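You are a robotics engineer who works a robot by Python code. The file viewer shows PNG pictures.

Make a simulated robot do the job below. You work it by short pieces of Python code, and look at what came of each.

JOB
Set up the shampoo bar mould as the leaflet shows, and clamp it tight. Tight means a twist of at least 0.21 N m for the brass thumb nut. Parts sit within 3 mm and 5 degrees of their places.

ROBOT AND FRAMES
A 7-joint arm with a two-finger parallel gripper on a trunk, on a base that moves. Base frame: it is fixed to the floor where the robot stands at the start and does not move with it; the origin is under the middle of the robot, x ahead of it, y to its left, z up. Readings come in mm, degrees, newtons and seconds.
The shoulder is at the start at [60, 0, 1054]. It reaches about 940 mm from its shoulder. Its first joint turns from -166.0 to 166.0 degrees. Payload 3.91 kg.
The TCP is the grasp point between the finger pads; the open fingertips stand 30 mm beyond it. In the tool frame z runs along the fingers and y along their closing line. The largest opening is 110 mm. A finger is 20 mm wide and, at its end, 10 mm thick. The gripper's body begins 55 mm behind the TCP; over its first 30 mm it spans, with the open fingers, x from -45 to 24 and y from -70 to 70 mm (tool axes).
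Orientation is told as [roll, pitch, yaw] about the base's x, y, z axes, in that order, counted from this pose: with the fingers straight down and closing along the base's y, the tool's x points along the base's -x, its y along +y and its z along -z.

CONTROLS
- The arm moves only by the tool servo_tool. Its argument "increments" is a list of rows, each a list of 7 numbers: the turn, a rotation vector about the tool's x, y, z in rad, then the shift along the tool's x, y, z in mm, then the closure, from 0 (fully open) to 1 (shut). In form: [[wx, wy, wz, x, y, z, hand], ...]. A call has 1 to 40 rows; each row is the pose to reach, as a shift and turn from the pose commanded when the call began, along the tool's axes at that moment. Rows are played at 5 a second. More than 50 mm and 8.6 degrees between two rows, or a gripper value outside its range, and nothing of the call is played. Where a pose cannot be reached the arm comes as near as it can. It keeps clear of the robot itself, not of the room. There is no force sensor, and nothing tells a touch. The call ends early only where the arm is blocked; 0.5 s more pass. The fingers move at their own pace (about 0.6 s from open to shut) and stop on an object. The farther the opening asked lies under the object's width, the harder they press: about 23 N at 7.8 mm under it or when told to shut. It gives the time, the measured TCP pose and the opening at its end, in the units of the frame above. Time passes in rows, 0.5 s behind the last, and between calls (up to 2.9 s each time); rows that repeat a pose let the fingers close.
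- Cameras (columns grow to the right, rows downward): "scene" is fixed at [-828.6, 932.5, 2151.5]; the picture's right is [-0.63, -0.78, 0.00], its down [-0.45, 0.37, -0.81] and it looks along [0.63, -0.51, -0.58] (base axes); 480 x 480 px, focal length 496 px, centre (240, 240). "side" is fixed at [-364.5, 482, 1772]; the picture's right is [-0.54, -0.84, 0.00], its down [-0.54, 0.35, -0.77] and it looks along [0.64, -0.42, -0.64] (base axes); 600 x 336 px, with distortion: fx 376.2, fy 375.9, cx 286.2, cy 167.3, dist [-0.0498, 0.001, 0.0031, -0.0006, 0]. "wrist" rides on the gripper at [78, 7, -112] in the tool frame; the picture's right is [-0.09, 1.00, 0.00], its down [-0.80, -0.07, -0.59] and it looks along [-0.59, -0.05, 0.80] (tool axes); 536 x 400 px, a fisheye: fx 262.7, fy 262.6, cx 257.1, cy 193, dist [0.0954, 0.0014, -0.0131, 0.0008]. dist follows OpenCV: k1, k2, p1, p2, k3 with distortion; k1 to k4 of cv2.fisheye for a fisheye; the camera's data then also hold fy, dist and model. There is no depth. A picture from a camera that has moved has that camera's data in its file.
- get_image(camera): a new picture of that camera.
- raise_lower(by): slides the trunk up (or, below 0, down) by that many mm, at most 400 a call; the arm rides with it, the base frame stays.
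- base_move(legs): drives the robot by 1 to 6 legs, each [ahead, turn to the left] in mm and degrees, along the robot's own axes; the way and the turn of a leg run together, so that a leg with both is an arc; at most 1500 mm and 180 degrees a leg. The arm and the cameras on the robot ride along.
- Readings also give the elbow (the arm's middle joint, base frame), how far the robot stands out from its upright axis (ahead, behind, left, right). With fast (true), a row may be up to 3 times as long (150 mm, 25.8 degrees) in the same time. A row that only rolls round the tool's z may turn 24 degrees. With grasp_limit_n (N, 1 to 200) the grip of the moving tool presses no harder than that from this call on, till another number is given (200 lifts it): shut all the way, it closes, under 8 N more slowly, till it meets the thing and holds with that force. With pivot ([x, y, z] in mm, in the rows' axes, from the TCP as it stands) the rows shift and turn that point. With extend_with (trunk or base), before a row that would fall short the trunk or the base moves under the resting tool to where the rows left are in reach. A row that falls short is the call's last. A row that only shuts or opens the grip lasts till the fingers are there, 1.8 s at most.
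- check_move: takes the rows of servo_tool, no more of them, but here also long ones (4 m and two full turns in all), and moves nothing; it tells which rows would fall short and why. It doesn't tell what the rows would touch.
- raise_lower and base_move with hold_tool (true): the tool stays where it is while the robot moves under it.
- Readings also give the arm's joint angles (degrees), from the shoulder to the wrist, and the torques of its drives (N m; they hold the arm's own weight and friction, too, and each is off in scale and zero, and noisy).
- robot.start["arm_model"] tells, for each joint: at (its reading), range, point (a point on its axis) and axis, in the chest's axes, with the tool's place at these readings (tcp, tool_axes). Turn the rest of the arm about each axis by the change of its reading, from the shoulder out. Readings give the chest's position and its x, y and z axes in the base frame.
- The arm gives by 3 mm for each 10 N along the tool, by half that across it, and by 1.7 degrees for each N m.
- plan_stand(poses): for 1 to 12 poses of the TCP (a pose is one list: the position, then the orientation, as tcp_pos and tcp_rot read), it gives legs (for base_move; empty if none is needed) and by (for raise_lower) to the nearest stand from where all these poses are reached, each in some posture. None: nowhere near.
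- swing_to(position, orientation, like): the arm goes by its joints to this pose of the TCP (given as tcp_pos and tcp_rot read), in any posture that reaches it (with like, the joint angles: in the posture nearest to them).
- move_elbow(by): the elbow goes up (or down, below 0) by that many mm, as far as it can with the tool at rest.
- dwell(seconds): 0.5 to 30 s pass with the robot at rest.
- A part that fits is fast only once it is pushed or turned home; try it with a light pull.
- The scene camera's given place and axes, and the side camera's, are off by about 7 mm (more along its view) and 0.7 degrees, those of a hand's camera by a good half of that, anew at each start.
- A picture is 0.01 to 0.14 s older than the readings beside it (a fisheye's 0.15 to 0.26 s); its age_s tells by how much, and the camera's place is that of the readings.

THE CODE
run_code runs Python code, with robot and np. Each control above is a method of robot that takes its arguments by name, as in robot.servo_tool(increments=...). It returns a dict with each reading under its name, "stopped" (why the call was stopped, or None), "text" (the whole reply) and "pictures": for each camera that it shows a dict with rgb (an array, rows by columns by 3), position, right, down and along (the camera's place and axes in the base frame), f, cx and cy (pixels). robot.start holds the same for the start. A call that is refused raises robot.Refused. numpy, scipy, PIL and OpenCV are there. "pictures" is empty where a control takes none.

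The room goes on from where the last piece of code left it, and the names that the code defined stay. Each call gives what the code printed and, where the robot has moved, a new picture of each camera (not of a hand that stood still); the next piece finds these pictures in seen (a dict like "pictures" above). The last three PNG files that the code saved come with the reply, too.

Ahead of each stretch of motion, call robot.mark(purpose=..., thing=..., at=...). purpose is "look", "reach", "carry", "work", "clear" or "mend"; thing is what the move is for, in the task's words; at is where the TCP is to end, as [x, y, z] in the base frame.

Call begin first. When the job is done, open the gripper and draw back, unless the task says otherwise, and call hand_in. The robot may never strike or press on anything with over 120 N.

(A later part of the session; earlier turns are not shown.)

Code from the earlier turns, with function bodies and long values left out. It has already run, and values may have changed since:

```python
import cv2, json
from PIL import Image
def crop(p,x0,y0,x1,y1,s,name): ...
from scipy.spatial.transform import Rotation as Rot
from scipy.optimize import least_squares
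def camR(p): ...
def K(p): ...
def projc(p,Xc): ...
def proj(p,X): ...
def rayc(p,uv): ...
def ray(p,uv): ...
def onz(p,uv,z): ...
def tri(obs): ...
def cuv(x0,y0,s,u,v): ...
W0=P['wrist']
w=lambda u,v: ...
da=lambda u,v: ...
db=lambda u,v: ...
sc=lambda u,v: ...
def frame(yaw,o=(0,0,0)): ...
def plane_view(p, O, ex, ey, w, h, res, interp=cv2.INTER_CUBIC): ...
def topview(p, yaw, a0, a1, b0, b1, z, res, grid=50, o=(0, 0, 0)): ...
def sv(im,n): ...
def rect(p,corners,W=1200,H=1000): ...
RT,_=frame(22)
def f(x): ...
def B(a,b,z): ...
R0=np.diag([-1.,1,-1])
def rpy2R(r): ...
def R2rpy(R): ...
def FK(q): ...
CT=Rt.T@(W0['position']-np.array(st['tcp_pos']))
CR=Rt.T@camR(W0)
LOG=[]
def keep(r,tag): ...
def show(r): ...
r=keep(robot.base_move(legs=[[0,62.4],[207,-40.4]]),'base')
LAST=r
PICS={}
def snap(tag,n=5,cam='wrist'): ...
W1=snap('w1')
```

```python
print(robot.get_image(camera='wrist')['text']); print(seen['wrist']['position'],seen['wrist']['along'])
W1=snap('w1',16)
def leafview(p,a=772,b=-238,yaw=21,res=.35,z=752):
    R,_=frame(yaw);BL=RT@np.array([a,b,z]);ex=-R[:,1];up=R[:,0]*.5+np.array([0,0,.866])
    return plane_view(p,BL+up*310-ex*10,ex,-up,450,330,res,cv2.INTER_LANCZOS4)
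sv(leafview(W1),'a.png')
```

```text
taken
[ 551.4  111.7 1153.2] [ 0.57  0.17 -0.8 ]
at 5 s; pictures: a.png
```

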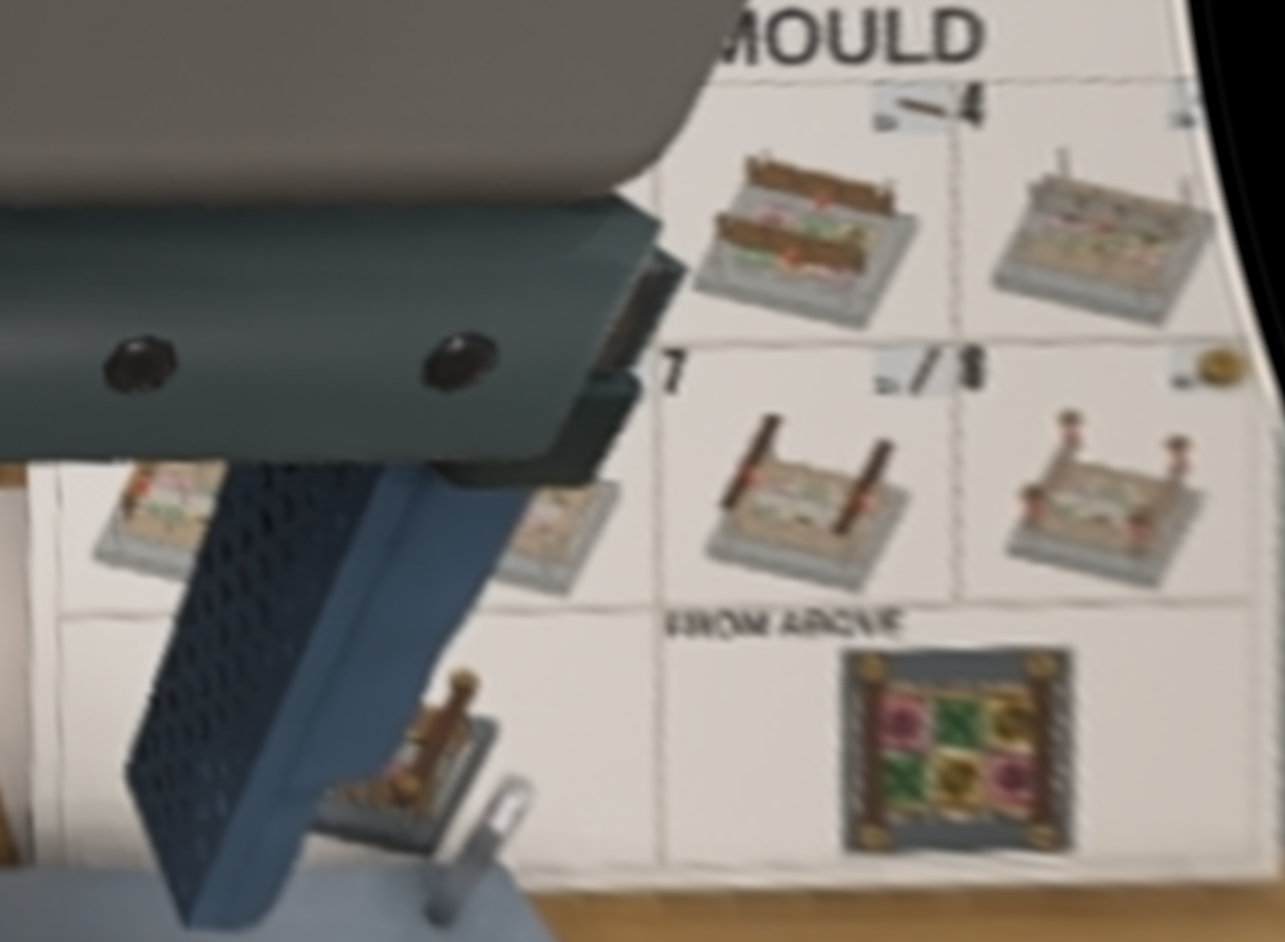

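```python
def toolcam(CTx=None,CRx=None):
    CTx=CT if CTx is None else CTx;CRx=CR if CRx is None else CRx
    p={k:W0[k] for k in('f','fy','cx','cy','dist','model')};p.update(position=CTx,right=CRx[:,0],down=CRx[:,1],along=CRx[:,2]);return p
def overlay(p,box,s,lines=(),pts=(),cam=None,gamma=1):
    x0,y0,x1,y1=box;cam=cam or p
    src=p['rgb'] if gamma==1 else (255*(p.get('rgbf',p['rgb'])/255.)**gamma).clip(0,255).astype(np.uint8)
    im=np.array(Image.fromarray(src).crop(box).resize((int((x1-x0)*s),int((y1-y0)*s)),Image.BICUBIC))
    tf=lambda uv:((uv-[x0,y0]+.5)*s-.5)
    for L in lines:
        L=np.array(L,float)
        for i in range(len(L)-1):
            X=np.linspace(L[i],L[i+1],12);uv=tf(proj(cam,X))
            cv2.polylines(im,[(uv*16).round().astype(np.int32)],False,(255,0,0),1,cv2.LINE_AA,4)
    for X in pts:
        uv=tf(proj(cam,np.array(X,float)))[0];cv2.circle(im,tuple((uv*16).round().astype(int)),48,(0,255,0),1,cv2.LINE_AA,4)
    return im
def fingers(g):
    L=[]
    for s in(1,-1):
        y=s*g/2;L+=[[(10,y,-30),(10,y,30),(-10,y,30),(-10,y,-30)],[(10,y,30),(10,y+s*10,30),(10,y+s*10,0)]]
    return L
tc=toolcam()
sv(np.hstack([overlay(W1,(70,140,190,260),5,fingers(109.8),cam=tc,gamma=.6),overlay(W1,(330,130,450,250),5,fingers(109.8),cam=tc,gamma=.6)]),'a.png')
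wa=lambda u,v:(W1,cuv(40,0,5,u,v));wb=lambda u,v:(W1,cuv(250,0,4.5,u,v))
T={'base NL':[w(603,186),wa(934,101)],'base NR':[w(90,390),wa(139,282)],
'rod NL foot':[w(544,243),wa(820,186)],'rod NR foot':[w(168,394),wa(237,310)],'rod NL top':[w(612,330),wa(760,203)],'rod NR top':[w(192,492),wa(100,360)],
'sq':[w(208,437),wa(291,418)],'sq2':[w(312,404),wa(436,384)],
'pink1':[w(820,403),wb(289,661)],'tray NR':[w(677,127),wb(52,84)],'bar hole':[w(884,531),wb(408,954)],'bar2 hole':[w(1027,327),wb(669,674)],
'nut':[w(1028,266),wb(678,552)],'wall1 top':[w(812,222),wb(220,222)],'wall3 top':[w(815,356),wb(228,496)],'nutfar':[w(1098,396),wb(796,874)]}
for k,o in T.items(): X,e=tri(o);print(k,X@RT,e)
```

```text
base NL [ 549.68 -142.18  781.65] [array([ 0.2, -0.3]), array([-0.3,  0.3])]
base NR [ 548.5  -382.8   782.81] [array([-0.1,  0.3]), array([ 0.3, -0.3])]
rod NL foot [ 566.66 -173.95  781.67] [array([-0.2,  0.2]), array([ 0.3, -0.2])]
rod NR foot [ 565.38 -351.78  783.76] [array([-0. ,  0.1]), array([ 0. , -0.1])]
rod NL top [ 565.84 -174.91  848.59] [array([-0.1,  0.1]), array([ 0.2, -0.2])]
rod NR top [ 564.52 -350.86  850.2 ] [array([-0.2,  0.4]), array([ 0.4, -0.5])]
sq [ 600.11 -345.13  781.94] [array([-0.2,  0.5]), array([ 0.5, -0.6])]
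sq2 [ 600.31 -294.01  785.05] [array([-0.,  0.]), array([ 0., -0.])]
pink1 [747.03 -28.89 775.36] [array([-0.3,  0.3]), array([ 0.4, -0.3])]
tray NR [551.42 -95.91 761.4 ] [array([-0.6,  0.6]), array([ 0.9, -0.7])]
bar hole [887.87  26.25 779.13] [array([-0.1,  0.2]), array([ 0.3, -0.2])]
bar2 hole [761.38 119.39 776.74] [array([-0.1,  0. ]), array([ 0.2, -0. ])]
nut [711.45 111.69 778.31] [array([ 0.3, -0.3]), array([-0.4,  0.3])]
wall1 top [593.08 -55.36 805.62] [array([ 0.2, -0.2]), array([-0.3,  0.3])]
wall3 top [673.31 -54.76 806.8 ] [array([-0.2,  0.1]), array([ 0.3, -0.2])]
nutfar [870.85 211.59 769.73] [array([ 0.1, -0.1]), array([-0.1,  0.1])]
at 5 s; pictures: a.png
```

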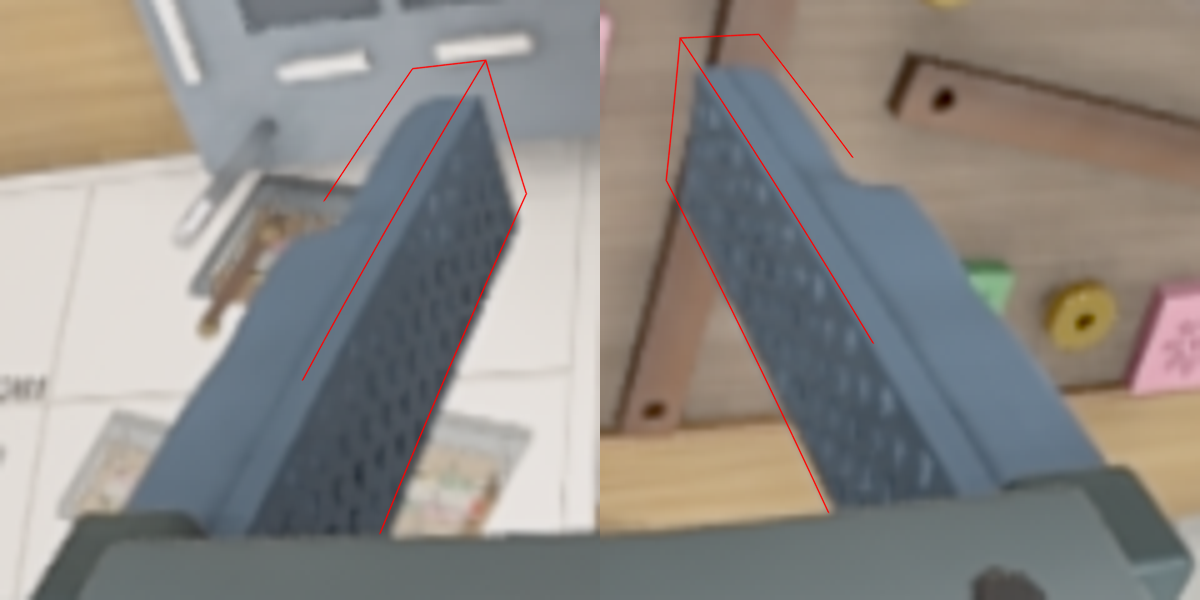

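```python
def Rrel(yaw,pitch=0,roll=0): return RT@Rot.from_euler('xyz',[roll,pitch,yaw],degrees=True).as_matrix()@R0
def rel(R): return Rot.from_matrix(RT.T@R@R0).as_euler('xyz',degrees=True)
def campose(p):
    C=p.get('camR0',camR(p));U,_,V=np.linalg.svd(C@CR.T);R=U@V;return p.get('pos0',p['position'])-R@CT,R
CMD=dict(zip('pR',campose(W1)));CMD['w']=110.
print(CMD['p']@RT,rel(CMD['R']))
def rows_for(poses):
    rows=[]
    for p,R,wd in poses:
        rows.append([*Rot.from_matrix(CMD['R'].T@R).as_rotvec(),*(CMD['R'].T@(p-CMD['p'])),float(np.clip(1-wd/110,0,1))])
    return [[float(x) for x in r] for r in rows]
def path(wps,v=40,wv=7.5,blend=25,ease=True):
    # wps: (abz, R or yaw, width[, speed mm/row]) ; returns sampled poses
    P_=[CMD['p']];R_=[CMD['R']];W_=[CMD['w']];V_=[]
    for wp in wps:
        P_.append(RT@np.array(wp[0],float));R_.append(R_[-1] if wp[1] is None else (Rrel(wp[1]) if np.isscalar(wp[1]) else wp[1]));W_.append(W_[-1] if wp[2] is None else wp[2]);V_.append(wp[3] if len(wp)>3 else v)
    dp=[];dr=[];dw=[];dt=[]
    for i in range(len(wps)):
        rv=Rot.from_matrix(R_[i].T@R_[i+1]).as_rotvec()
        Tn=max(np.linalg.norm(P_[i+1]-P_[i])/V_[i],np.degrees(np.linalg.norm(rv))/wv,.3)
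        n=max(int(round(Tn*20)),1)
        for k in range(1,n+1):
            s=k/n;dp.append(P_[i]+(P_[i+1]-P_[i])*s);dr.append(R_[i]@Rot.from_rotvec(rv*s).as_matrix());dw.append(W_[i]+(W_[i+1]-W_[i])*s)
    m=20 if ease else 2  # box filter one row wide: eases starts, stops and corners
    dp=np.array([P_[0]]*m+dp+[P_[-1]]*m);dr=np.array([R_[0]]*m+dr+[R_[-1]]*m);dw=np.array([W_[0]]*m+dw+[W_[-1]]*m)
    N=len(dp)-m;nrow=int(np.ceil(N/20));out=[]
    for j in range(1,nrow+1):
        i=int(round(j*N/nrow));U,_,V=np.linalg.svd(dr[i:i+m].mean(0));out.append((dp[i:i+m].mean(0),U@V,dw[i:i+m].mean()))
    return out
HIST=[]
def play(poses,tag='',check=False,**kw):
    global LAST
    if check: print(robot.check_move(increments=rows_for(poses[-40:]))['text']);return
    while poses:
        part,poses=poses[:40],poses[40:]
        r=keep(robot.servo_tool(increments=rows_for(part),**kw),tag);LAST=r
        CMD['p'],CMD['R'],CMD['w']=part[-1]
        m=np.array(r['tcp_pos']);Rm=rpy2R(r['tcp_rot'])
        HIST.append((tag,CMD['p']@RT,rel(CMD['R']),m@RT,rel(Rm),r['grip_width'],r['joint angles'],r['joint torques']))
        print(tag,'t',r['t'],'cmd',CMD['p']@RT,rel(CMD['R']),'meas-cmd',(m-CMD['p'])@RT,rel(Rm)-rel(CMD['R']),'grip',r['grip_width'],'\n  q',r['joint angles'],'tq',r['joint torques'])
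        if r['stopped']: print('STOPPED',r['text']);break
    return r
def go(wps,tag='',check=False,kw={},**k): return play(path(wps,**k),tag,check,**kw)
def mark(purpose,thing,abz): robot.mark(purpose=purpose,thing=thing,at=B(*abz).tolist())
def snp(tag,n=10):
    p=snap(tag,n);t,R=campose(p);p['ctcp']=t;p['cR']=R;p['cmd']=(CMD['p'].copy(),CMD['R'].copy())
    print('  pic',tag,'camTCP-cmd',(t-CMD['p'])@RT,rel(R)-rel(CMD['R']));return p
W0['ctcp'],W0['cR']=campose(W0);W1['ctcp'],W1['cR']=campose(W1);PICS['w0']=W0
mark('reach','pink tile',(747,-29,850))
r=go([((747,-29,850),-7.5,72)],'h1');print(r['text'])
W2=snp('w2')
sv(np.array(Image.fromarray(W2['rgb']).resize((1340,1000),Image.BICUBIC)),'a.png')
```

```text
[ 630.9  -111.   1041.14] [ 0.05  0.07 -0.36]
h1 t 7.0 cmd [747. -29. 850.] [ 0.   0.  -7.5] meas-cmd [-0.27  0.06 -0.7 ] [-0.3  0.  -0.2] grip 71.9 
  q [7.1, 40.4, -4.5, 104.5, 4.6, 35.2, -7.0] tq [-1.0, -21.39, -1.47, -4.91, -0.04, 0.04, -0.24]
t: 7.0
tcp_pos: [703.2, 252.9, 849.3]
tcp_rot: [-0.3, 0.0, 14.3]
grip_width: 71.9
joint angles: [7.1, 40.4, -4.5, 104.5, 4.6, 35.2, -7.0]
joint torques: [-1.0, -21.39, -1.47, -4.91, -0.04, 0.04, -0.24]
elbow: [471.2, 222.6, 1317.5]
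joints allow a turn about the tool's z of: [220.0, -220.0]
trunk travel left (down, up): [-499.0, 111.0]
robot x, y, heading: [148.5, 135.6, 21.4]
stands out: [613.0, 258.0, 258.0, 258.0]
chest position: [148.3, 134.6, 1054.1]
chest axes: [[0.9295, 0.3687, 0.0], [-0.3687, 0.9295, -0.0002], [-0.0001, 0.0002, 1.0]]
  pic w2 camTCP-cmd [ 0.36 -0.72  0.33] [-0.29  0.1  -0.1 ]
at 7 s; pictures: scene, wrist, side, a.png
```

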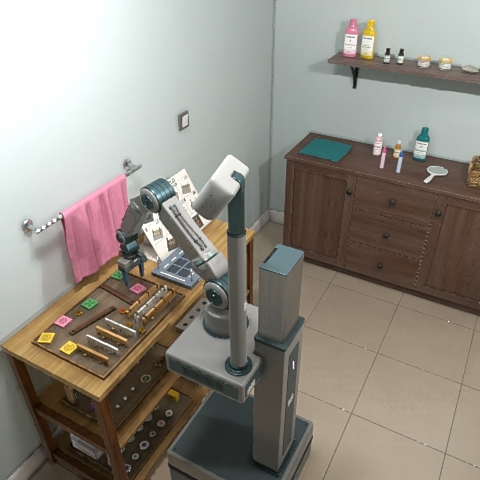

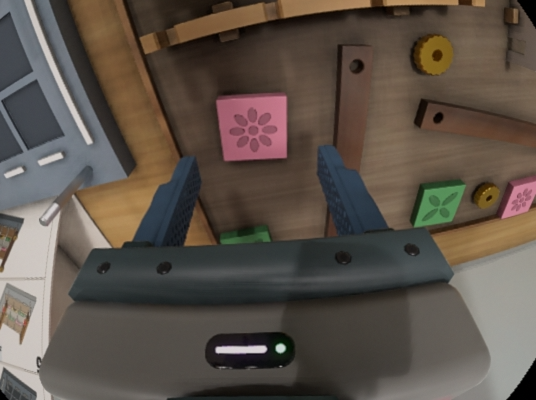

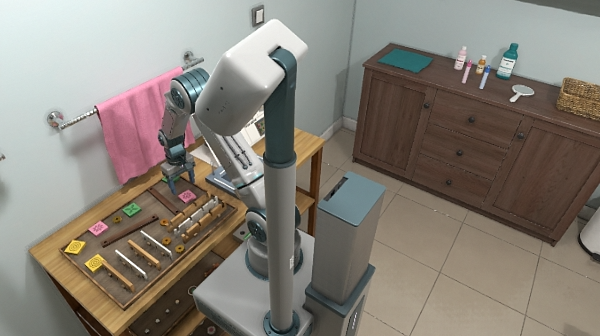

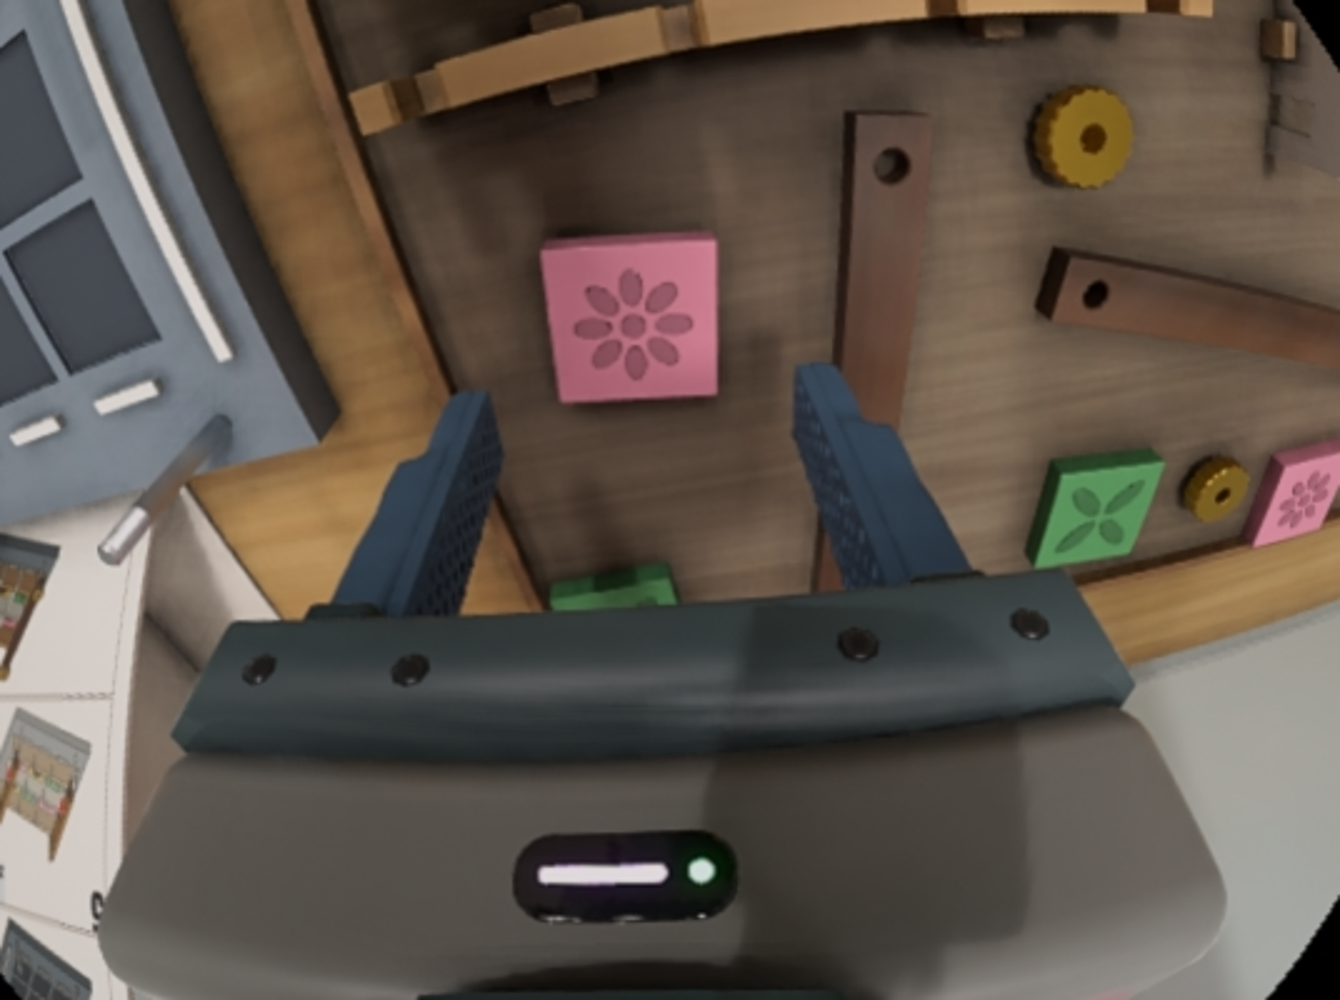

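```python
print(r['pictures'].keys())
for k,p in r['pictures'].items():
    if k=='wrist': t,R=campose(p);print(t,R2rpy(R),r['tcp_pos'],r['tcp_rot'])
print(W2['ctcp'],R2rpy(W2['cR']), W2['position'], camR(W2).tolist())
sv(overlay(W2,(0,0,150,230),5,gamma=.8),'a.png')
sv(overlay(W2,(190,70,360,200),7,gamma=.7),'b.png')
sv(overlay(W2,(320,0,536,240),4.5,gamma=.7),'c.png')
```

```text
dict_keys([])
[704.07 252.41 850.33] [-0.29  0.1  14.4 ] [626.7 241.  962.4] [[-0.1617, 0.7928, 0.5877], [0.9868, 0.1331, 0.092], [-0.0053, 0.5948, -0.8039]]
at 7 s; pictures: a.png, b.png, c.png
```

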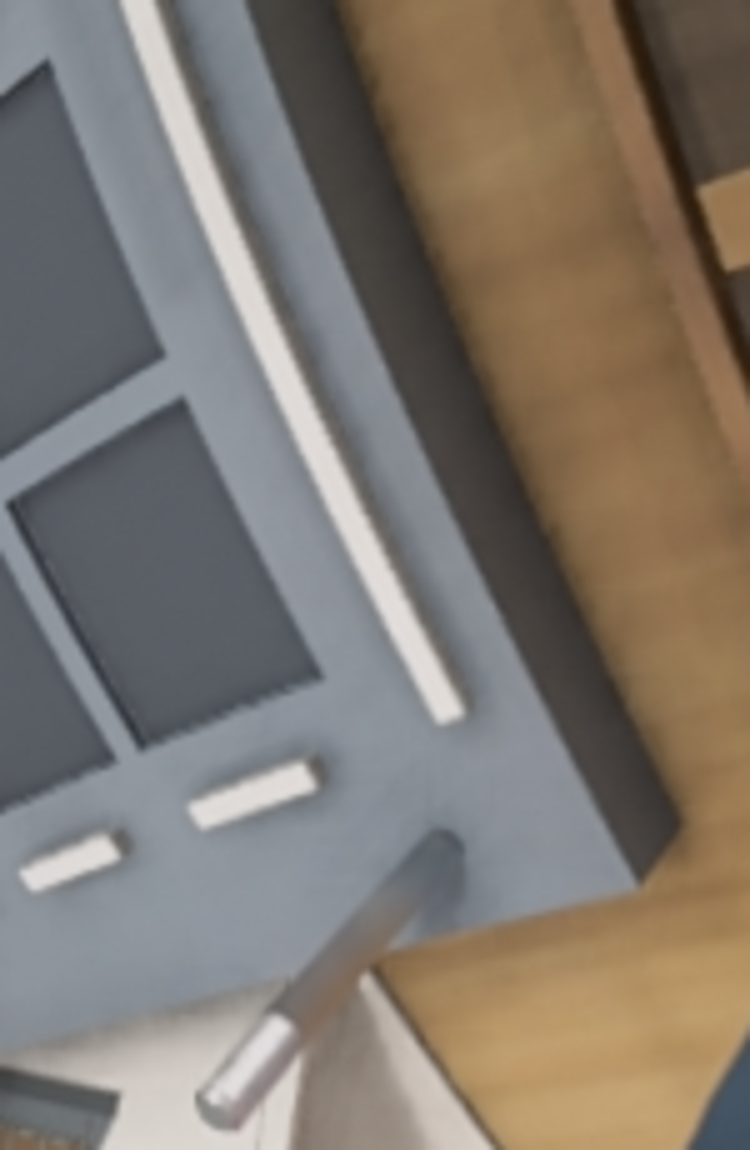

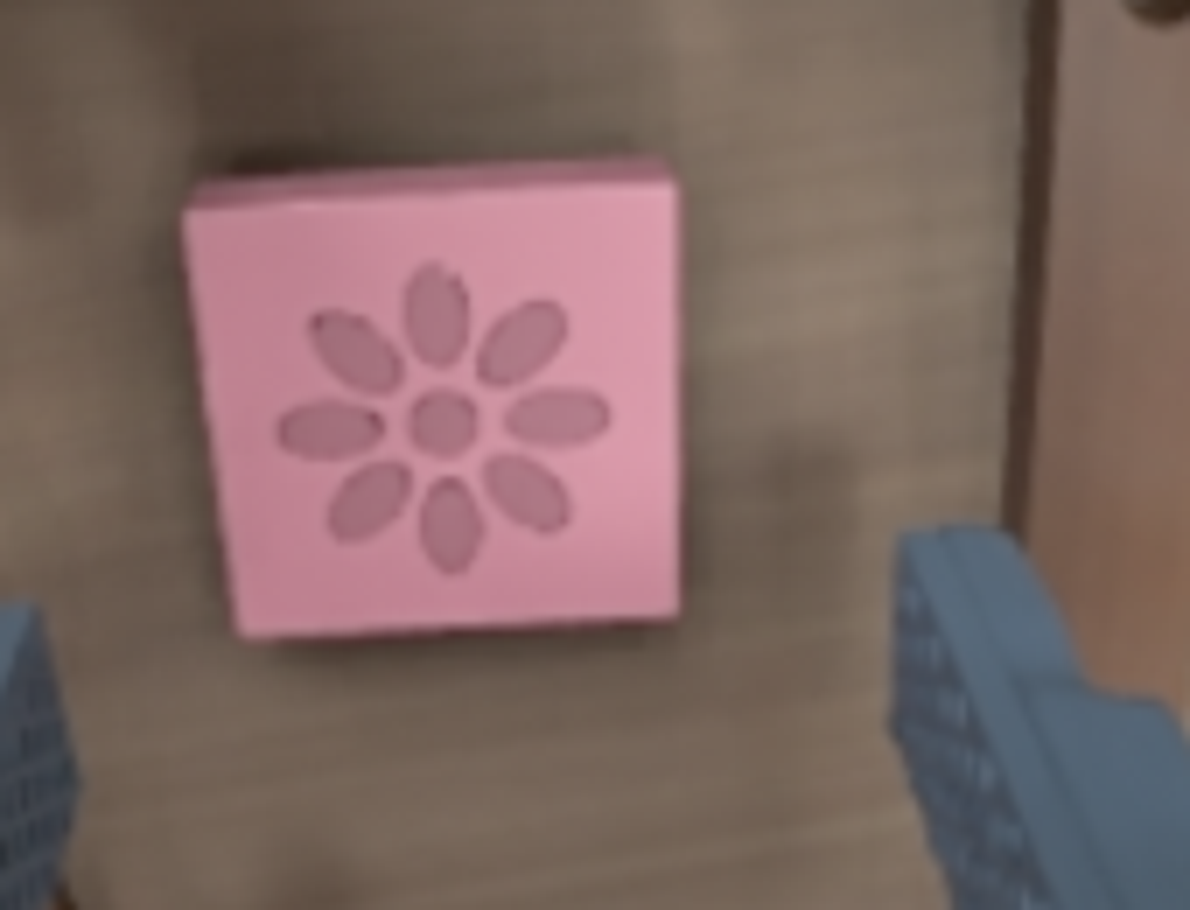

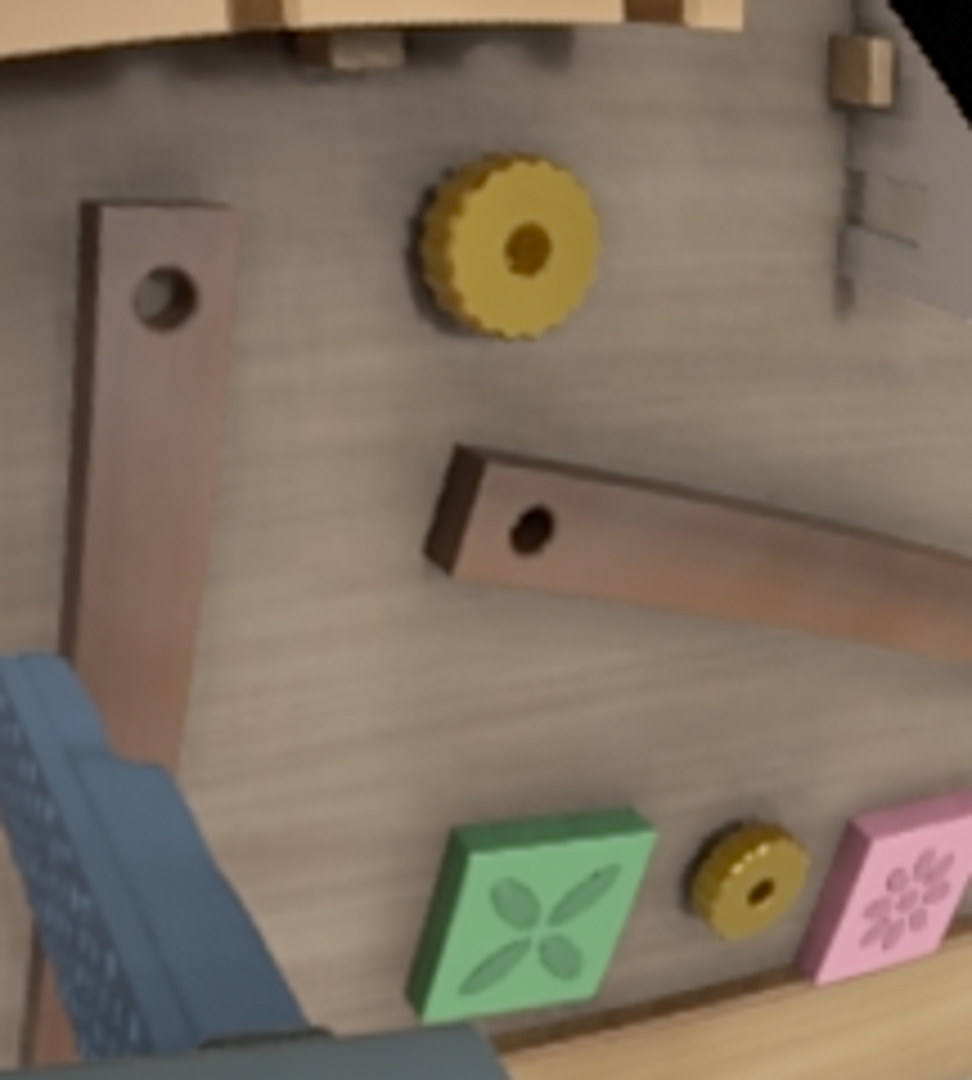

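```python
xa=lambda u,v:('w2',cuv(0,0,5,u,v));xb=lambda u,v:('w2',cuv(190,70,7,u,v));xc=lambda u,v:('w2',cuv(320,0,4.5,u,v))
w=lambda u,v:('w0',cuv(260,100,4,u,v));wa=lambda u,v:('w1',cuv(40,0,5,u,v));wb=lambda u,v:('w1',cuv(250,0,4.5,u,v))
PT={'base NL':[w(603,186),wa(934,101)],'base NR':[w(90,390),wa(139,282)],'base FL':[wa(1024,806),xa(640,884)],
'rod NL top':[w(612,330),wa(760,203)],'rod NR top':[w(192,492),wa(100,360)],'rod FL top':[wa(891,886),xa(219,1108)],
'sq':[w(208,437),wa(291,418)],'sq2':[w(312,404),wa(436,384)],'sq3':[wa(818,316),xa(49,62)],'sq4':[wa(847,489),xa(164,354)],'sq5':[wa(851,514),xa(184,400)],'sq6':[wa(879,671),xa(323,678)],'sq7':[wa(721,689),xa(141,749)],'sq8':[wa(686,537),xa(7,502)],
'pink1':[w(820,403),wb(289,661),xb(443,423)],'pc1':[wb(229,591),xb(184,211)],'pc2':[wb(369,599),xb(677,179)],'pc3':[wb(346,726),xb(680,615)],'pc4':[wb(209,718),xb(238,637)],
'bar hole':[w(884,531),wb(408,954)],'bar hole n':[wb(515,561),xc(165,297)],'bar2 hole':[w(1027,327),wb(669,674),xc(531,529)],
'nut':[w(1028,266),wb(678,552),xc(528,249)],'nutfar':[wb(796,874),xc(761,891)],'pink2':[wb(897,891),xc(906,900)],'green2':[w(1027,428),xc(536,931)]}
FP=[((1,1,71.9),cuv(190,70,7,903,537)),((-1,1,71.9),cuv(190,70,7,888,718)),((1,-1,71.9),cuv(190,70,7,38,603)),((-1,-1,71.9),cuv(190,70,7,78,778)),
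((1,-1,109.8),cuv(70,140,5,480,96)),((-1,-1,109.8),cuv(70,140,5,519,222)),((1,1,109.8),cuv(330,130,5,98,67)),((-1,1,109.8),cuv(330,130,5,80,197))]
INTR={k:W0[k] for k in('f','fy','cx','cy','dist','model')}
def mkcam(t,R):
    p=dict(INTR);p.update(position=t,right=R[:,0],down=R[:,1],along=R[:,2]);return p
rv2R=lambda v:Rot.from_rotvec(np.radians(v)).as_matrix()
names=list(PT);vs=['w0','w1','w2']
X0=np.array([tri([(PICS[v],uv) for v,uv in PT[n]])[0] for n in names])
def res(x,usef=1):
    ct=CT+x[:3];cr=rv2R(x[3:6])@CR;out=[x[:3]/3,x[3:6]/.4,(x[6:8]-[10,30])/[.7,.7]];cams={}
    for i,v in enumerate(vs):
        d=x[8+6*i:14+6*i];R=rv2R(d[3:])@PICS[v]['cR'];t=PICS[v]['ctcp']+d[:3];cams[v]=mkcam(t+R@ct,R@cr);out+=[d[:3]/.5,d[3:]/.1]
    X=x[26:].reshape(-1,3)
    for i,n in enumerate(names):
        for v,uv in PT[n]: out.append((proj(cams[v],X[i])[0]-uv)/.4)
    for (sx,sy,g),uv in FP: out.append(usef*(proj(mkcam(ct,cr),[sx*x[6],sy*g/2,x[7]])[0]-uv)/.5)
    return np.concatenate(out)
for uf in(0,1):
    s=least_squares(res,np.r_[np.zeros(6),10,30,np.zeros(18),X0.ravel()],args=(uf,),loss='soft_l1');print(uf,s.x[:8],s.x[8:26].reshape(3,6),s.fun[-16:],s.cost,np.sqrt(np.diag(np.linalg.inv(s.jac.T@s.jac)))[:8])
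for n,X in zip(names,s.x[26:].reshape(-1,3)): print(n,X@RT)
```

```text
0 [ 2.43  0.09 -0.04 -0.06 -0.14  0.14 10.   30.  ] [[-0.01  0.06  0.19  0.04 -0.03 -0.07]
 [ 0.07 -0.39 -0.3  -0.06  0.   -0.05]
 [-0.05  0.29  0.08  0.02 -0.    0.28]] [-0. -0. -0. -0.  0. -0.  0. -0.  0. -0.  0. -0. -0. -0. -0. -0.] 12.141262333617167 [3.51 2.77 3.   0.2  0.23 0.21 0.7  0.7 ]
1 [ 0.88 -0.62  5.95 -0.13 -0.08  0.19  9.1  29.85] [[-0.07  0.1   0.16  0.04 -0.02 -0.05]
 [ 0.15 -0.53 -0.26 -0.08 -0.01 -0.05]
 [-0.08  0.31  0.08  0.02 -0.    0.29]] [-2.26 -1.69  0.07 -0.42  0.36 -0.1   1.64  0.52 -0.46  0.07 -0.3  -1.14 -0.37  1.06  1.2   1.69] 20.62604407018034 [0.56 0.5  0.88 0.17 0.2  0.13 0.17 0.72]
base NL [ 548.94 -142.5   777.58]
base NR [ 547.11 -382.69  778.05]
base FL [ 756.94 -144.09  780.42]
rod NL top [ 565.07 -175.47  844.43]
rod NR top [ 563.15 -351.06  845.27]
rod FL top [ 739.7  -175.67  849.38]
sq [ 598.73 -345.33  777.61]
sq2 [ 598.97 -294.2   780.65]
sq3 [ 599.37 -180.17  781.16]
sq4 [ 648.38 -180.93  781.16]
sq5 [ 656.06 -181.27  781.02]
sq6 [ 705.57 -181.86  781.13]
sq7 [ 704.93 -231.69  781.09]
sq8 [ 655.18 -230.29  781.46]
pink1 [744.38 -32.12 774.86]
pc1 [716.36 -52.65 773.29]
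pc2 [724.57  -3.36 771.25]
pc3 [770.18 -11.42 779.38]
pc4 [764.86 -60.87 774.63]
bar hole [883.35  21.97 778.88]
bar hole n [711.01  47.04 775.89]
bar2 hole [758.63 114.16 776.39]
nut [708.89 107.48 778.8 ]
nutfar [861.6  200.91 775.32]
pink2 [881.09 264.19 772.58]
green2 [865.62 140.7  767.75]
at 7 s; pictures: none, as the robot has not moved
```

```python
src=r'''
from scipy.ndimage import map_coordinates, gaussian_filter
PAR={};PRI={}
def par(n,v,s): PAR[n]=float(v);PRI[n]=(float(v),float(s))
def Rz(d):
    c,s=np.cos(np.radians(d)),np.sin(np.radians(d));return np.array([[c,-s,0],[s,c,0],[0,0,1.]])
def prism(poly,w0,w1,ax=(0,1,2),sides=True,caps=(True,True),occ=True,hole=False):
    poly=np.asarray(poly,float);n=len(poly);V=np.zeros((2*n,3))
    V[:n,ax[0]]=V[n:,ax[0]]=poly[:,0];V[:n,ax[1]]=V[n:,ax[1]]=poly[:,1];V[:n,ax[2]]=w0;V[n:,ax[2]]=w1
    return dict(V=V,n=n,poly=poly,ax=ax,sides=sides,caps=caps,occ=occ,hole=hole)
def rectp(x0,x1,y0,y1): return [(x0,y0),(x1,y0),(x1,y1),(x0,y1)]
def circ(r,x=0,y=0,n=24): t=np.arange(n)*2*np.pi/n;return np.c_[x+r*np.cos(t),y+r*np.sin(t)]
def topo(s,R):
    n=s['n'];p=s['poly'];ax=s['ax'];e=np.roll(p,-1,0)-p;sg=np.sign(np.sum(p[:,0]*np.roll(p[:,1],-1)-p[:,1]*np.roll(p[:,0],-1)))
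    N=np.zeros((n+2,3));N[:n,ax[0]]=e[:,1]*sg;N[:n,ax[1]]=-e[:,0]*sg;N[n,ax[2]]=-1;N[n+1,ax[2]]=1
    N/=np.maximum(np.linalg.norm(N,axis=1),1e-9)[:,None]
    F=[[i,(i+1)%n,(i+1)%n+n,i+n] for i in range(n)]+[list(range(n)),list(range(n,2*n))]
    E=[]
    for i in range(n):
        j=(i+1)%n
        if s['caps'][0]:E.append((i,j,i,n,'c0'))
        if s['caps'][1]:E.append((i+n,j+n,i,n+1,'c1'))
        if s['sides']:E.append((i,i+n,i,(i-1)%n,'sil' if s['sides']=='sil' else 's'))
    return F,N@R.T,E
SHAPES={}   # shape name -> f(P) -> list of prisms (local)
INST={}     # instance -> (shape, posefn(P,view)->(t,R))
def vpose(P,v):
    p=PICS[v];d=np.array([P.get(v+'.%d'%i,0.) for i in range(6)])
    return p['vt']+d[:3],rv2R(d[3:])@p['vR']
def camt(P): return CT+np.array([P['cx'],P['cy'],P['cz']]),rv2R([P['crx'],P['cry'],P['crz']])@CR
def vcam(P,v):
    t,R=vpose(P,v);ct,cr=camt(P);return mkcam(t+R@ct,R@cr)
def addview(v,insts,st=.4,sr=.1):
    p=PICS[v];p['vt']=RT.T@p['ctcp'];p['vR']=RT.T@p['cR'];p['insts']=list(insts)
    for i in range(6): par(v+'.%d'%i,0,st if i<3 else sr)
    im=np.asarray(p.get('rgbf',p['rgb']),np.float32);p['im']=im
def solids(P,name,v):
    sh,pf=INST[name];t,R=pf(P,v);S=SHAPES[sh](P,v) if sh=='fing' else SHAPES[sh](P)
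    return S,t,R
def verts(P,name,v):
    S,t,R=solids(P,name,v);return np.vstack([s['V'] for s in S])@R.T+t
def inpoly(q,pl):
    x,y=q[:,0:1],q[:,1:2];a=pl;b=np.roll(pl,-1,0);dy=b[:,1]-a[:,1];dy=np.where(abs(dy)<1e-12,1e-12,dy)
    return (((a[:,1]>y)!=(b[:,1]>y))&(x<(b[:,0]-a[:,0])*(y-a[:,1])/dy+a[:,0])).sum(1)%2==1
def occluded(C,X,faces,eps=.6):
    D=X-C;L=np.linalg.norm(D,axis=1);D=D/L[:,None];o=np.zeros(len(X),bool)
    for Vf,nf in faces:
        den=D@nf;t=((Vf[0]-C)@nf)/np.where(abs(den)<1e-9,1e-9,den);m=(t>1)&(t<L-eps)&~o
        if m.any():
            k=[i for i in range(3) if i!=np.argmax(abs(nf))];H=C+D[m]*t[m,None];o[np.where(m)[0][inpoly(H[:,k],Vf[:,k])]]=True
    return o
def bodymask(uv):
    u,v=uv[:,0],uv[:,1]
    return ((v>243-(u-80)*.056-4)&(u>76-(v-243)*.45)&(u<448+(v-224)*.45))|(u<4)|(u>531)|(v<4)|(v>395)|(np.hypot(u-257,v-193)>296)
def samples(P,v,step=2.5):
    cam=vcam(P,v);C=cam['position'];faces=[];rows=[]
    for name in PICS[v]['insts']:
        S,t,R=solids(P,name,v);off=0
        for si,s in enumerate(S):
            V=s['V']@R.T+t;F,N,E=topo(s,R);fr=np.array([(C-V[f[0]])@N[k]>0 for k,f in enumerate(F)])
            if s['occ']: faces+=[(V[f],N[k]) for k,f in enumerate(F) if fr[k]]
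            uvV=proj(cam,V)
            for ei,(i,j,f1,f2,kind) in enumerate(E):
                if s['hole']:
                    if not fr[f2]: continue
                    sil=True
                else:
                    if not(fr[f1] or fr[f2]): continue
                    sil=fr[f1]!=fr[f2]
                    if kind=='sil' and not sil: continue
                if 'only' in s and ei not in s['only']: continue
                Lp=np.linalg.norm(uvV[i]-uvV[j])
                if s['n']>=20 and kind[0]=='c': ss=[.5]
                elif Lp<5: continue
                else: ss=np.linspace(2/Lp,1-2/Lp,max(int((Lp-4)/step)+1,2))
                for u in ss: rows.append((name,off+i,off+j,u,sil,V[i]+(V[j]-V[i])*u,(V[j]-V[i])/np.linalg.norm(V[j]-V[i]),(name,si,ei if s['n']<20 or kind[0]=='s' else kind)))
            off+=len(V)
    X=np.array([r[5] for r in rows]);D=np.array([r[6] for r in rows]);uv=proj(cam,X);tg=proj(cam,X+D*.2)-uv;tg/=np.maximum(np.linalg.norm(tg,axis=1),1e-9)[:,None]
    ok=~bodymask(uv)&((X-C)@cam['along']>0);idx=np.where(ok)[0];ok[idx[occluded(C,X[idx],faces)]]=False
    # keep 3 px clear of the fingers' outline
    m=np.zeros((400,536),np.uint8);g=PICS[v]['grip'];ct,cr=camt(P);tcam=mkcam(ct,cr)
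    for sg in(1,-1):
        for x,y1,z0,z1 in((9.5,9,-5,30),(11,17,-55,1)):
            cv2.fillConvexPoly(m,cv2.convexHull(proj(tcam,[(sx*x,sg*(g/2+y),z) for sx in(1,-1) for y in(0,y1) for z in np.linspace(z0,z1,4)]).round().astype(np.int32)),1)
    m=cv2.dilate(m,np.ones((5,5),np.uint8));ui=np.clip(uv.round().astype(int),0,[535,399]);isf=np.array([r[0]=='fing' for r in rows])
    ok&=isf|(m[ui[:,1],ui[:,0]]==0)
    idx=np.where(ok)[0]
    return [rows[i] for i in idx],uv[idx],tg[idx]
def measure(P,v,rad=2.,use=None,thr=4,sep=2.6):
    rows,uv,tg=samples(P,v);nr=np.c_[-tg[:,1],tg[:,0]];im=PICS[v]['im']
    ids={};eid=np.array([ids.setdefault(r[7],len(ids)) for r in rows]);sil=np.array([r[4] for r in rows])
    d=uv[None]-uv[:,None];dn=np.einsum('ijk,ik->ij',d,nr);dt=abs(np.einsum('ijk,ik->ij',d,tg))
    near=(dt<2.2)&(eid[None]!=eid[:,None])&(abs(tg@tg.T)>.7)
    gap=np.where(near,abs(dn),99).min(1)
    good=(gap>sep)|(sil&(gap<.5))
    o=np.arange(-rad-1,rad+1.01,.25);prof=0
    for k in(-1,0,1):
        q=uv[:,None]+nr[:,None]*o[None,:,None]+tg[:,None]*k
        prof=prof+np.stack([map_coordinates(im[...,c],[q[...,1],q[...,0]],order=3,mode='nearest') for c in range(3)],-1)/3
    g=np.linalg.norm(prof[:,4:]-prof[:,:-4],axis=2);oo=o[2:-2]
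    out=[]
    for i,r in enumerate(rows):
        if not good[i] or (use and r[0] not in use): continue
        gi=g[i];lim=min(rad,max(gap[i]/2,1.)) if gap[i]>.5 else rad
        pk=[k for k in range(1,len(oo)-1) if gi[k]>=gi[k-1] and gi[k]>gi[k+1] and abs(oo[k])<=lim and gi[k]>thr]
        if not pk: continue
        k=max(pk,key=lambda k:gi[k]*np.exp(-.5*(oo[k]/rad)**2));dd=.5*(gi[k-1]-gi[k+1])/(gi[k-1]-2*gi[k]+gi[k+1])*.25
        out.append((r[0],r[1],r[2],r[3],uv[i]+nr[i]*(oo[k]+dd),nr[i],min(gi[k]/25,1)**.5,r[7]))
    M={}
    for name in set(o_[0] for o_ in out):
        L=[o_ for o_ in out if o_[0]==name];cnt={}
        for o_ in L: cnt[o_[7]]=cnt.get(o_[7],0)+1
        M[name]=dict(i=np.array([o_[1] for o_ in L]),j=np.array([o_[2] for o_ in L]),s=np.array([o_[3] for o_ in L]),uv=np.array([o_[4] for o_ in L]),n=np.array([o_[5] for o_ in L]),w=np.array([o_[6]/np.sqrt(1+cnt[o_[7]]/6) for o_ in L]),id=[o_[7] for o_ in L])
    PICS[v]['M']=M;return M
class Trk(dict):
    def __init__(s,d): super().__init__(d);s.used=set()
    def __getitem__(s,k): s.used.add(k);return dict.__getitem__(s,k)
    def get(s,k,d=None): s.used.add(k);return dict.get(s,k,d)
def rblock(P,v,name):
    m=PICS[v]['M'][name];V=verts(P,name,v);X=V[m['i']]+(V[m['j']]-V[m['i']])*m['s'][:,None]
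    return ((proj(vcam(P,v),X)-m['uv'])*m['n']).sum(1)
EXTRA=[]
def solve(views,free,it=4,use=None,sig=.25,verbose=True):
    free=[k for k in PAR if free(k)] if callable(free) else list(free)
    blocks=[(v,n) for v in views for n in PICS[v]['M'] if not use or n in use];dep=[]
    for v,n in blocks: T=Trk(PAR);rblock(T,v,n);dep.append(T.used)
    allu=set().union(*dep);free=[k for k in free if k in allu];ix={k:i for i,k in enumerate(free)}
    for _ in range(it):
        H=np.diag([1/PRI[k][1]**2 for k in free]);g=np.array([(PAR[k]-PRI[k][0])/PRI[k][1]**2 for k in free]);rms={}
        for (v,n),dp in zip(blocks,dep):
            r0=rblock(PAR,v,n);w=PICS[v]['M'][n]['w']/sig/np.sqrt(1+(r0/.5)**2);ks=[k for k in dp if k in ix];J=np.zeros((len(r0),len(ks)));rms[(v,n)]=(len(r0),np.median(abs(r0)))
            for c,k in enumerate(ks):
                x=PAR[k];PAR[k]=x+.01;J[:,c]=(rblock(PAR,v,n)-r0)/.01*w;PAR[k]=x
            I=[ix[k] for k in ks]
            if I: H[np.ix_(I,I)]+=J.T@J;g[I]+=J.T@(r0*w)
        dx=-np.linalg.solve(H,g)
        for k,d_ in zip(free,dx): PAR[k]+=d_
    sd=np.sqrt(np.diag(np.linalg.inv(H)));SD.update(zip(free,sd))
    if verbose: print(' '.join('%s/%s:%d,%.2f'%(v,n,*rms[(v,n)]) for v,n in blocks))
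SD={}
def fit(views,free,rads=(3,2,1.5),use=None,**k):
    for i,rad in enumerate(rads):
        for v in views: measure(PAR,v,rad,use,**k)
        solve(views,free,use=use,verbose=i==len(rads)-1)
def pp(*pre):
    for q in pre: print('  '.join('%s=%.2f(%.2f)'%(k,PAR[k],SD.get(k,0)) for k in PAR if k.startswith(q)))
def draw(v,box=(0,0,536,260),s=2.5,gamma=.8,meas=True):
    p=PICS[v];im=overlay(p,box,s,gamma=gamma);rows,uv,tg=samples(PAR,v,1.5 if s>3 else 2.5);tf=lambda q:(((q-box[:2]+.5)*s-.5)*16).round().astype(int)
    for q in tf(uv): cv2.circle(im,tuple(q),12,(255,0,0),-1,cv2.LINE_AA,4)
    if meas:
        for m in p.get('M',{}).values():
            for q in tf(m['uv']): cv2.circle(im,tuple(q),12,(0,255,255),-1,cv2.LINE_AA,4)
    return im
def lying(name,shape,a,b,yaw,zkey='floor',s=10):
    par(name+'.a',a,s);par(name+'.b',b,s);par(name+'.yaw',yaw,s)
    INST[name]=(shape,lambda P,v:(np.array([P[name+'.a'],P[name+'.b'],P[zkey] if isinstance(zkey,str) else zkey(P)]),Rz(P[name+'.yaw'])))
'''
exec(src)
for k,v_,s_ in[('cx',0,3),('cy',0,3),('cz',0,4),('crx',0,.4),('cry',0,.4),('crz',0,.4)]: par(k,v_,s_)
for k,v_ in zip(['cx','cy','cz','crx','cry','crz'],s.x[:6]): PAR[k]=v_
par('f.x',9.3,1);par('f.z',30,.3);par('f.g',0,.5)
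def sh_fing(P,v):
    g=PICS[v]['grip']/2+P['f.g'];x=P['f.x'];S=[]
    for sg in(1,-1):
        s=prism([(x,-40),(x,P['f.z']),(-x,P['f.z']),(-x,-40)],*sorted([sg*g,sg*(g+6)]),ax=(0,2,1),caps=(sg>0,sg<0),occ=False);s['only']=[0,2,3,4];S.append(s)
    return S
SHAPES['fing']=sh_fing;INST['fing']=('fing',lambda P,v:vpose(P,v))
for k,v_,s_ in[('m.z',781,5),('m.A',208,5),('m.B',240,5),('m.t',20,3),('m.ps',50.5,2),('m.pa',56.7,2),('m.pb',56.7,2),('m.ra',88,3),('m.rb',88,3),('m.rh',67,3),('m.rr',4,1),
  ('m.fh',3,2),('m.fw',6,1),('m.fa',68,3),('m.fl',34,3),('m.fb',108,3),('m.fL',136,5),('floor',765,5),('t.s',50,2),('t.h',10,2)]: par(k,v_,s_)
def sh_mould(P):
    S=[prism(rectp(-P['m.A']/2,P['m.A']/2,-P['m.B']/2,P['m.B']/2),-P['m.t'],0)];h=P['m.ps']/2;w=P['m.fw']/2
    for i in(-.5,.5):
        for j in(-1,0,1):
            a,b=i*P['m.pa'],j*P['m.pb'];S.append(prism(rectp(a-h,a+h,b-h,b+h),-1,0,sides=False,caps=(False,True),occ=False,hole=True))
            a=2*i*P['m.fa'];S.append(prism(rectp(a-w,a+w,b-P['m.fl']/2,b+P['m.fl']/2),0,P['m.fh'],sides=False,caps=(False,True)))
        b=2*i*P['m.fb'];S.append(prism(rectp(-P['m.fL']/2,P['m.fL']/2,b-w,b+w),0,P['m.fh'],sides=False,caps=(False,True)))
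        for j in(-1,1): S.append(prism(circ(P['m.rr'],2*i*P['m.ra'],j*P['m.rb']),0,P['m.rh'],sides='sil',caps=(False,False)))
    return S
SHAPES['mould']=sh_mould;lying('M','mould',652.3,-263,-.4,'m.z')
SHAPES['tile']=lambda P:[prism(rectp(-P['t.s']/2,P['t.s']/2,-P['t.s']/2,P['t.s']/2),0,P['t.h'])]
lying('pink1','tile',744.4,-32,-8)
for v in vs: addview(v,['fing','M','pink1'])
for i,v in enumerate(vs):
    for k in range(6): d=s.x[8+6*i:14+6*i];PAR[v+'.%d'%k]=np.r_[d[:3]@RT,d[3:]@RT][k]
fit(vs,lambda k:True,rads=(3,3,2,1.5));pp('c','f','m','M','t','pink','w')
sv(draw('w1',(40,0,400,250),3.6),'a.png');sv(draw('w2',(0,0,400,250),3.3),'b.png');sv(draw('w0',(260,100,536,270),4),'c.png')
```

```text
w0/fing:146,0.10 w0/pink1:39,0.12 w0/M:180,0.10 w1/fing:146,0.09 w1/pink1:23,0.05 w1/M:715,0.11 w2/fing:134,0.15 w2/pink1:125,0.10 w2/M:519,0.08
cx=1.90(0.20)  cy=-1.00(0.14)  cz=3.34(0.43)  crx=-0.29(0.04)  cry=0.15(0.06)  crz=0.06(0.05)
f.x=9.69(0.04)  f.z=29.99(0.30)  f.g=0.73(0.10)  floor=767.34(0.93)
m.z=782.31(0.65)  m.A=209.92(0.33)  m.B=240.39(0.33)  m.t=21.48(0.19)  m.ps=50.39(0.09)  m.pa=56.96(0.11)  m.pb=57.10(0.09)  m.ra=88.01(0.14)  m.rb=87.88(0.15)  m.rh=67.00(3.00)  m.rr=3.78(0.05)  m.fh=4.66(0.09)  m.fw=5.68(0.07)  m.fa=67.27(0.10)  m.fl=32.20(0.32)  m.fb=106.21(0.15)  m.fL=131.93(0.39)
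M.a=649.75(0.42)  M.b=-262.65(0.36)  M.yaw=-0.48(0.07)
t.s=49.35(0.21)  t.h=10.15(0.33)
pink1.a=742.11(0.52)  pink1.b=-31.33(0.34)  pink1.yaw=-9.20(0.17)
w0.0=0.20(0.37)  w0.1=0.02(0.37)  w0.2=-0.04(0.36)  w0.3=-0.03(0.07)  w0.4=-0.03(0.07)  w0.5=-0.14(0.06)  w1.0=-0.14(0.32)  w1.1=-0.36(0.30)  w1.2=0.29(0.30)  w1.3=-0.13(0.06)  w1.4=-0.01(0.07)  w1.5=-0.19(0.06)  w2.0=-0.05(0.35)  w2.1=0.34(0.33)  w2.2=-0.27(0.32)  w2.3=0.20(0.06)  w2.4=0.05(0.07)  w2.5=0.24(0.06)
at 7 s; pictures: a.png, b.png, c.png
```

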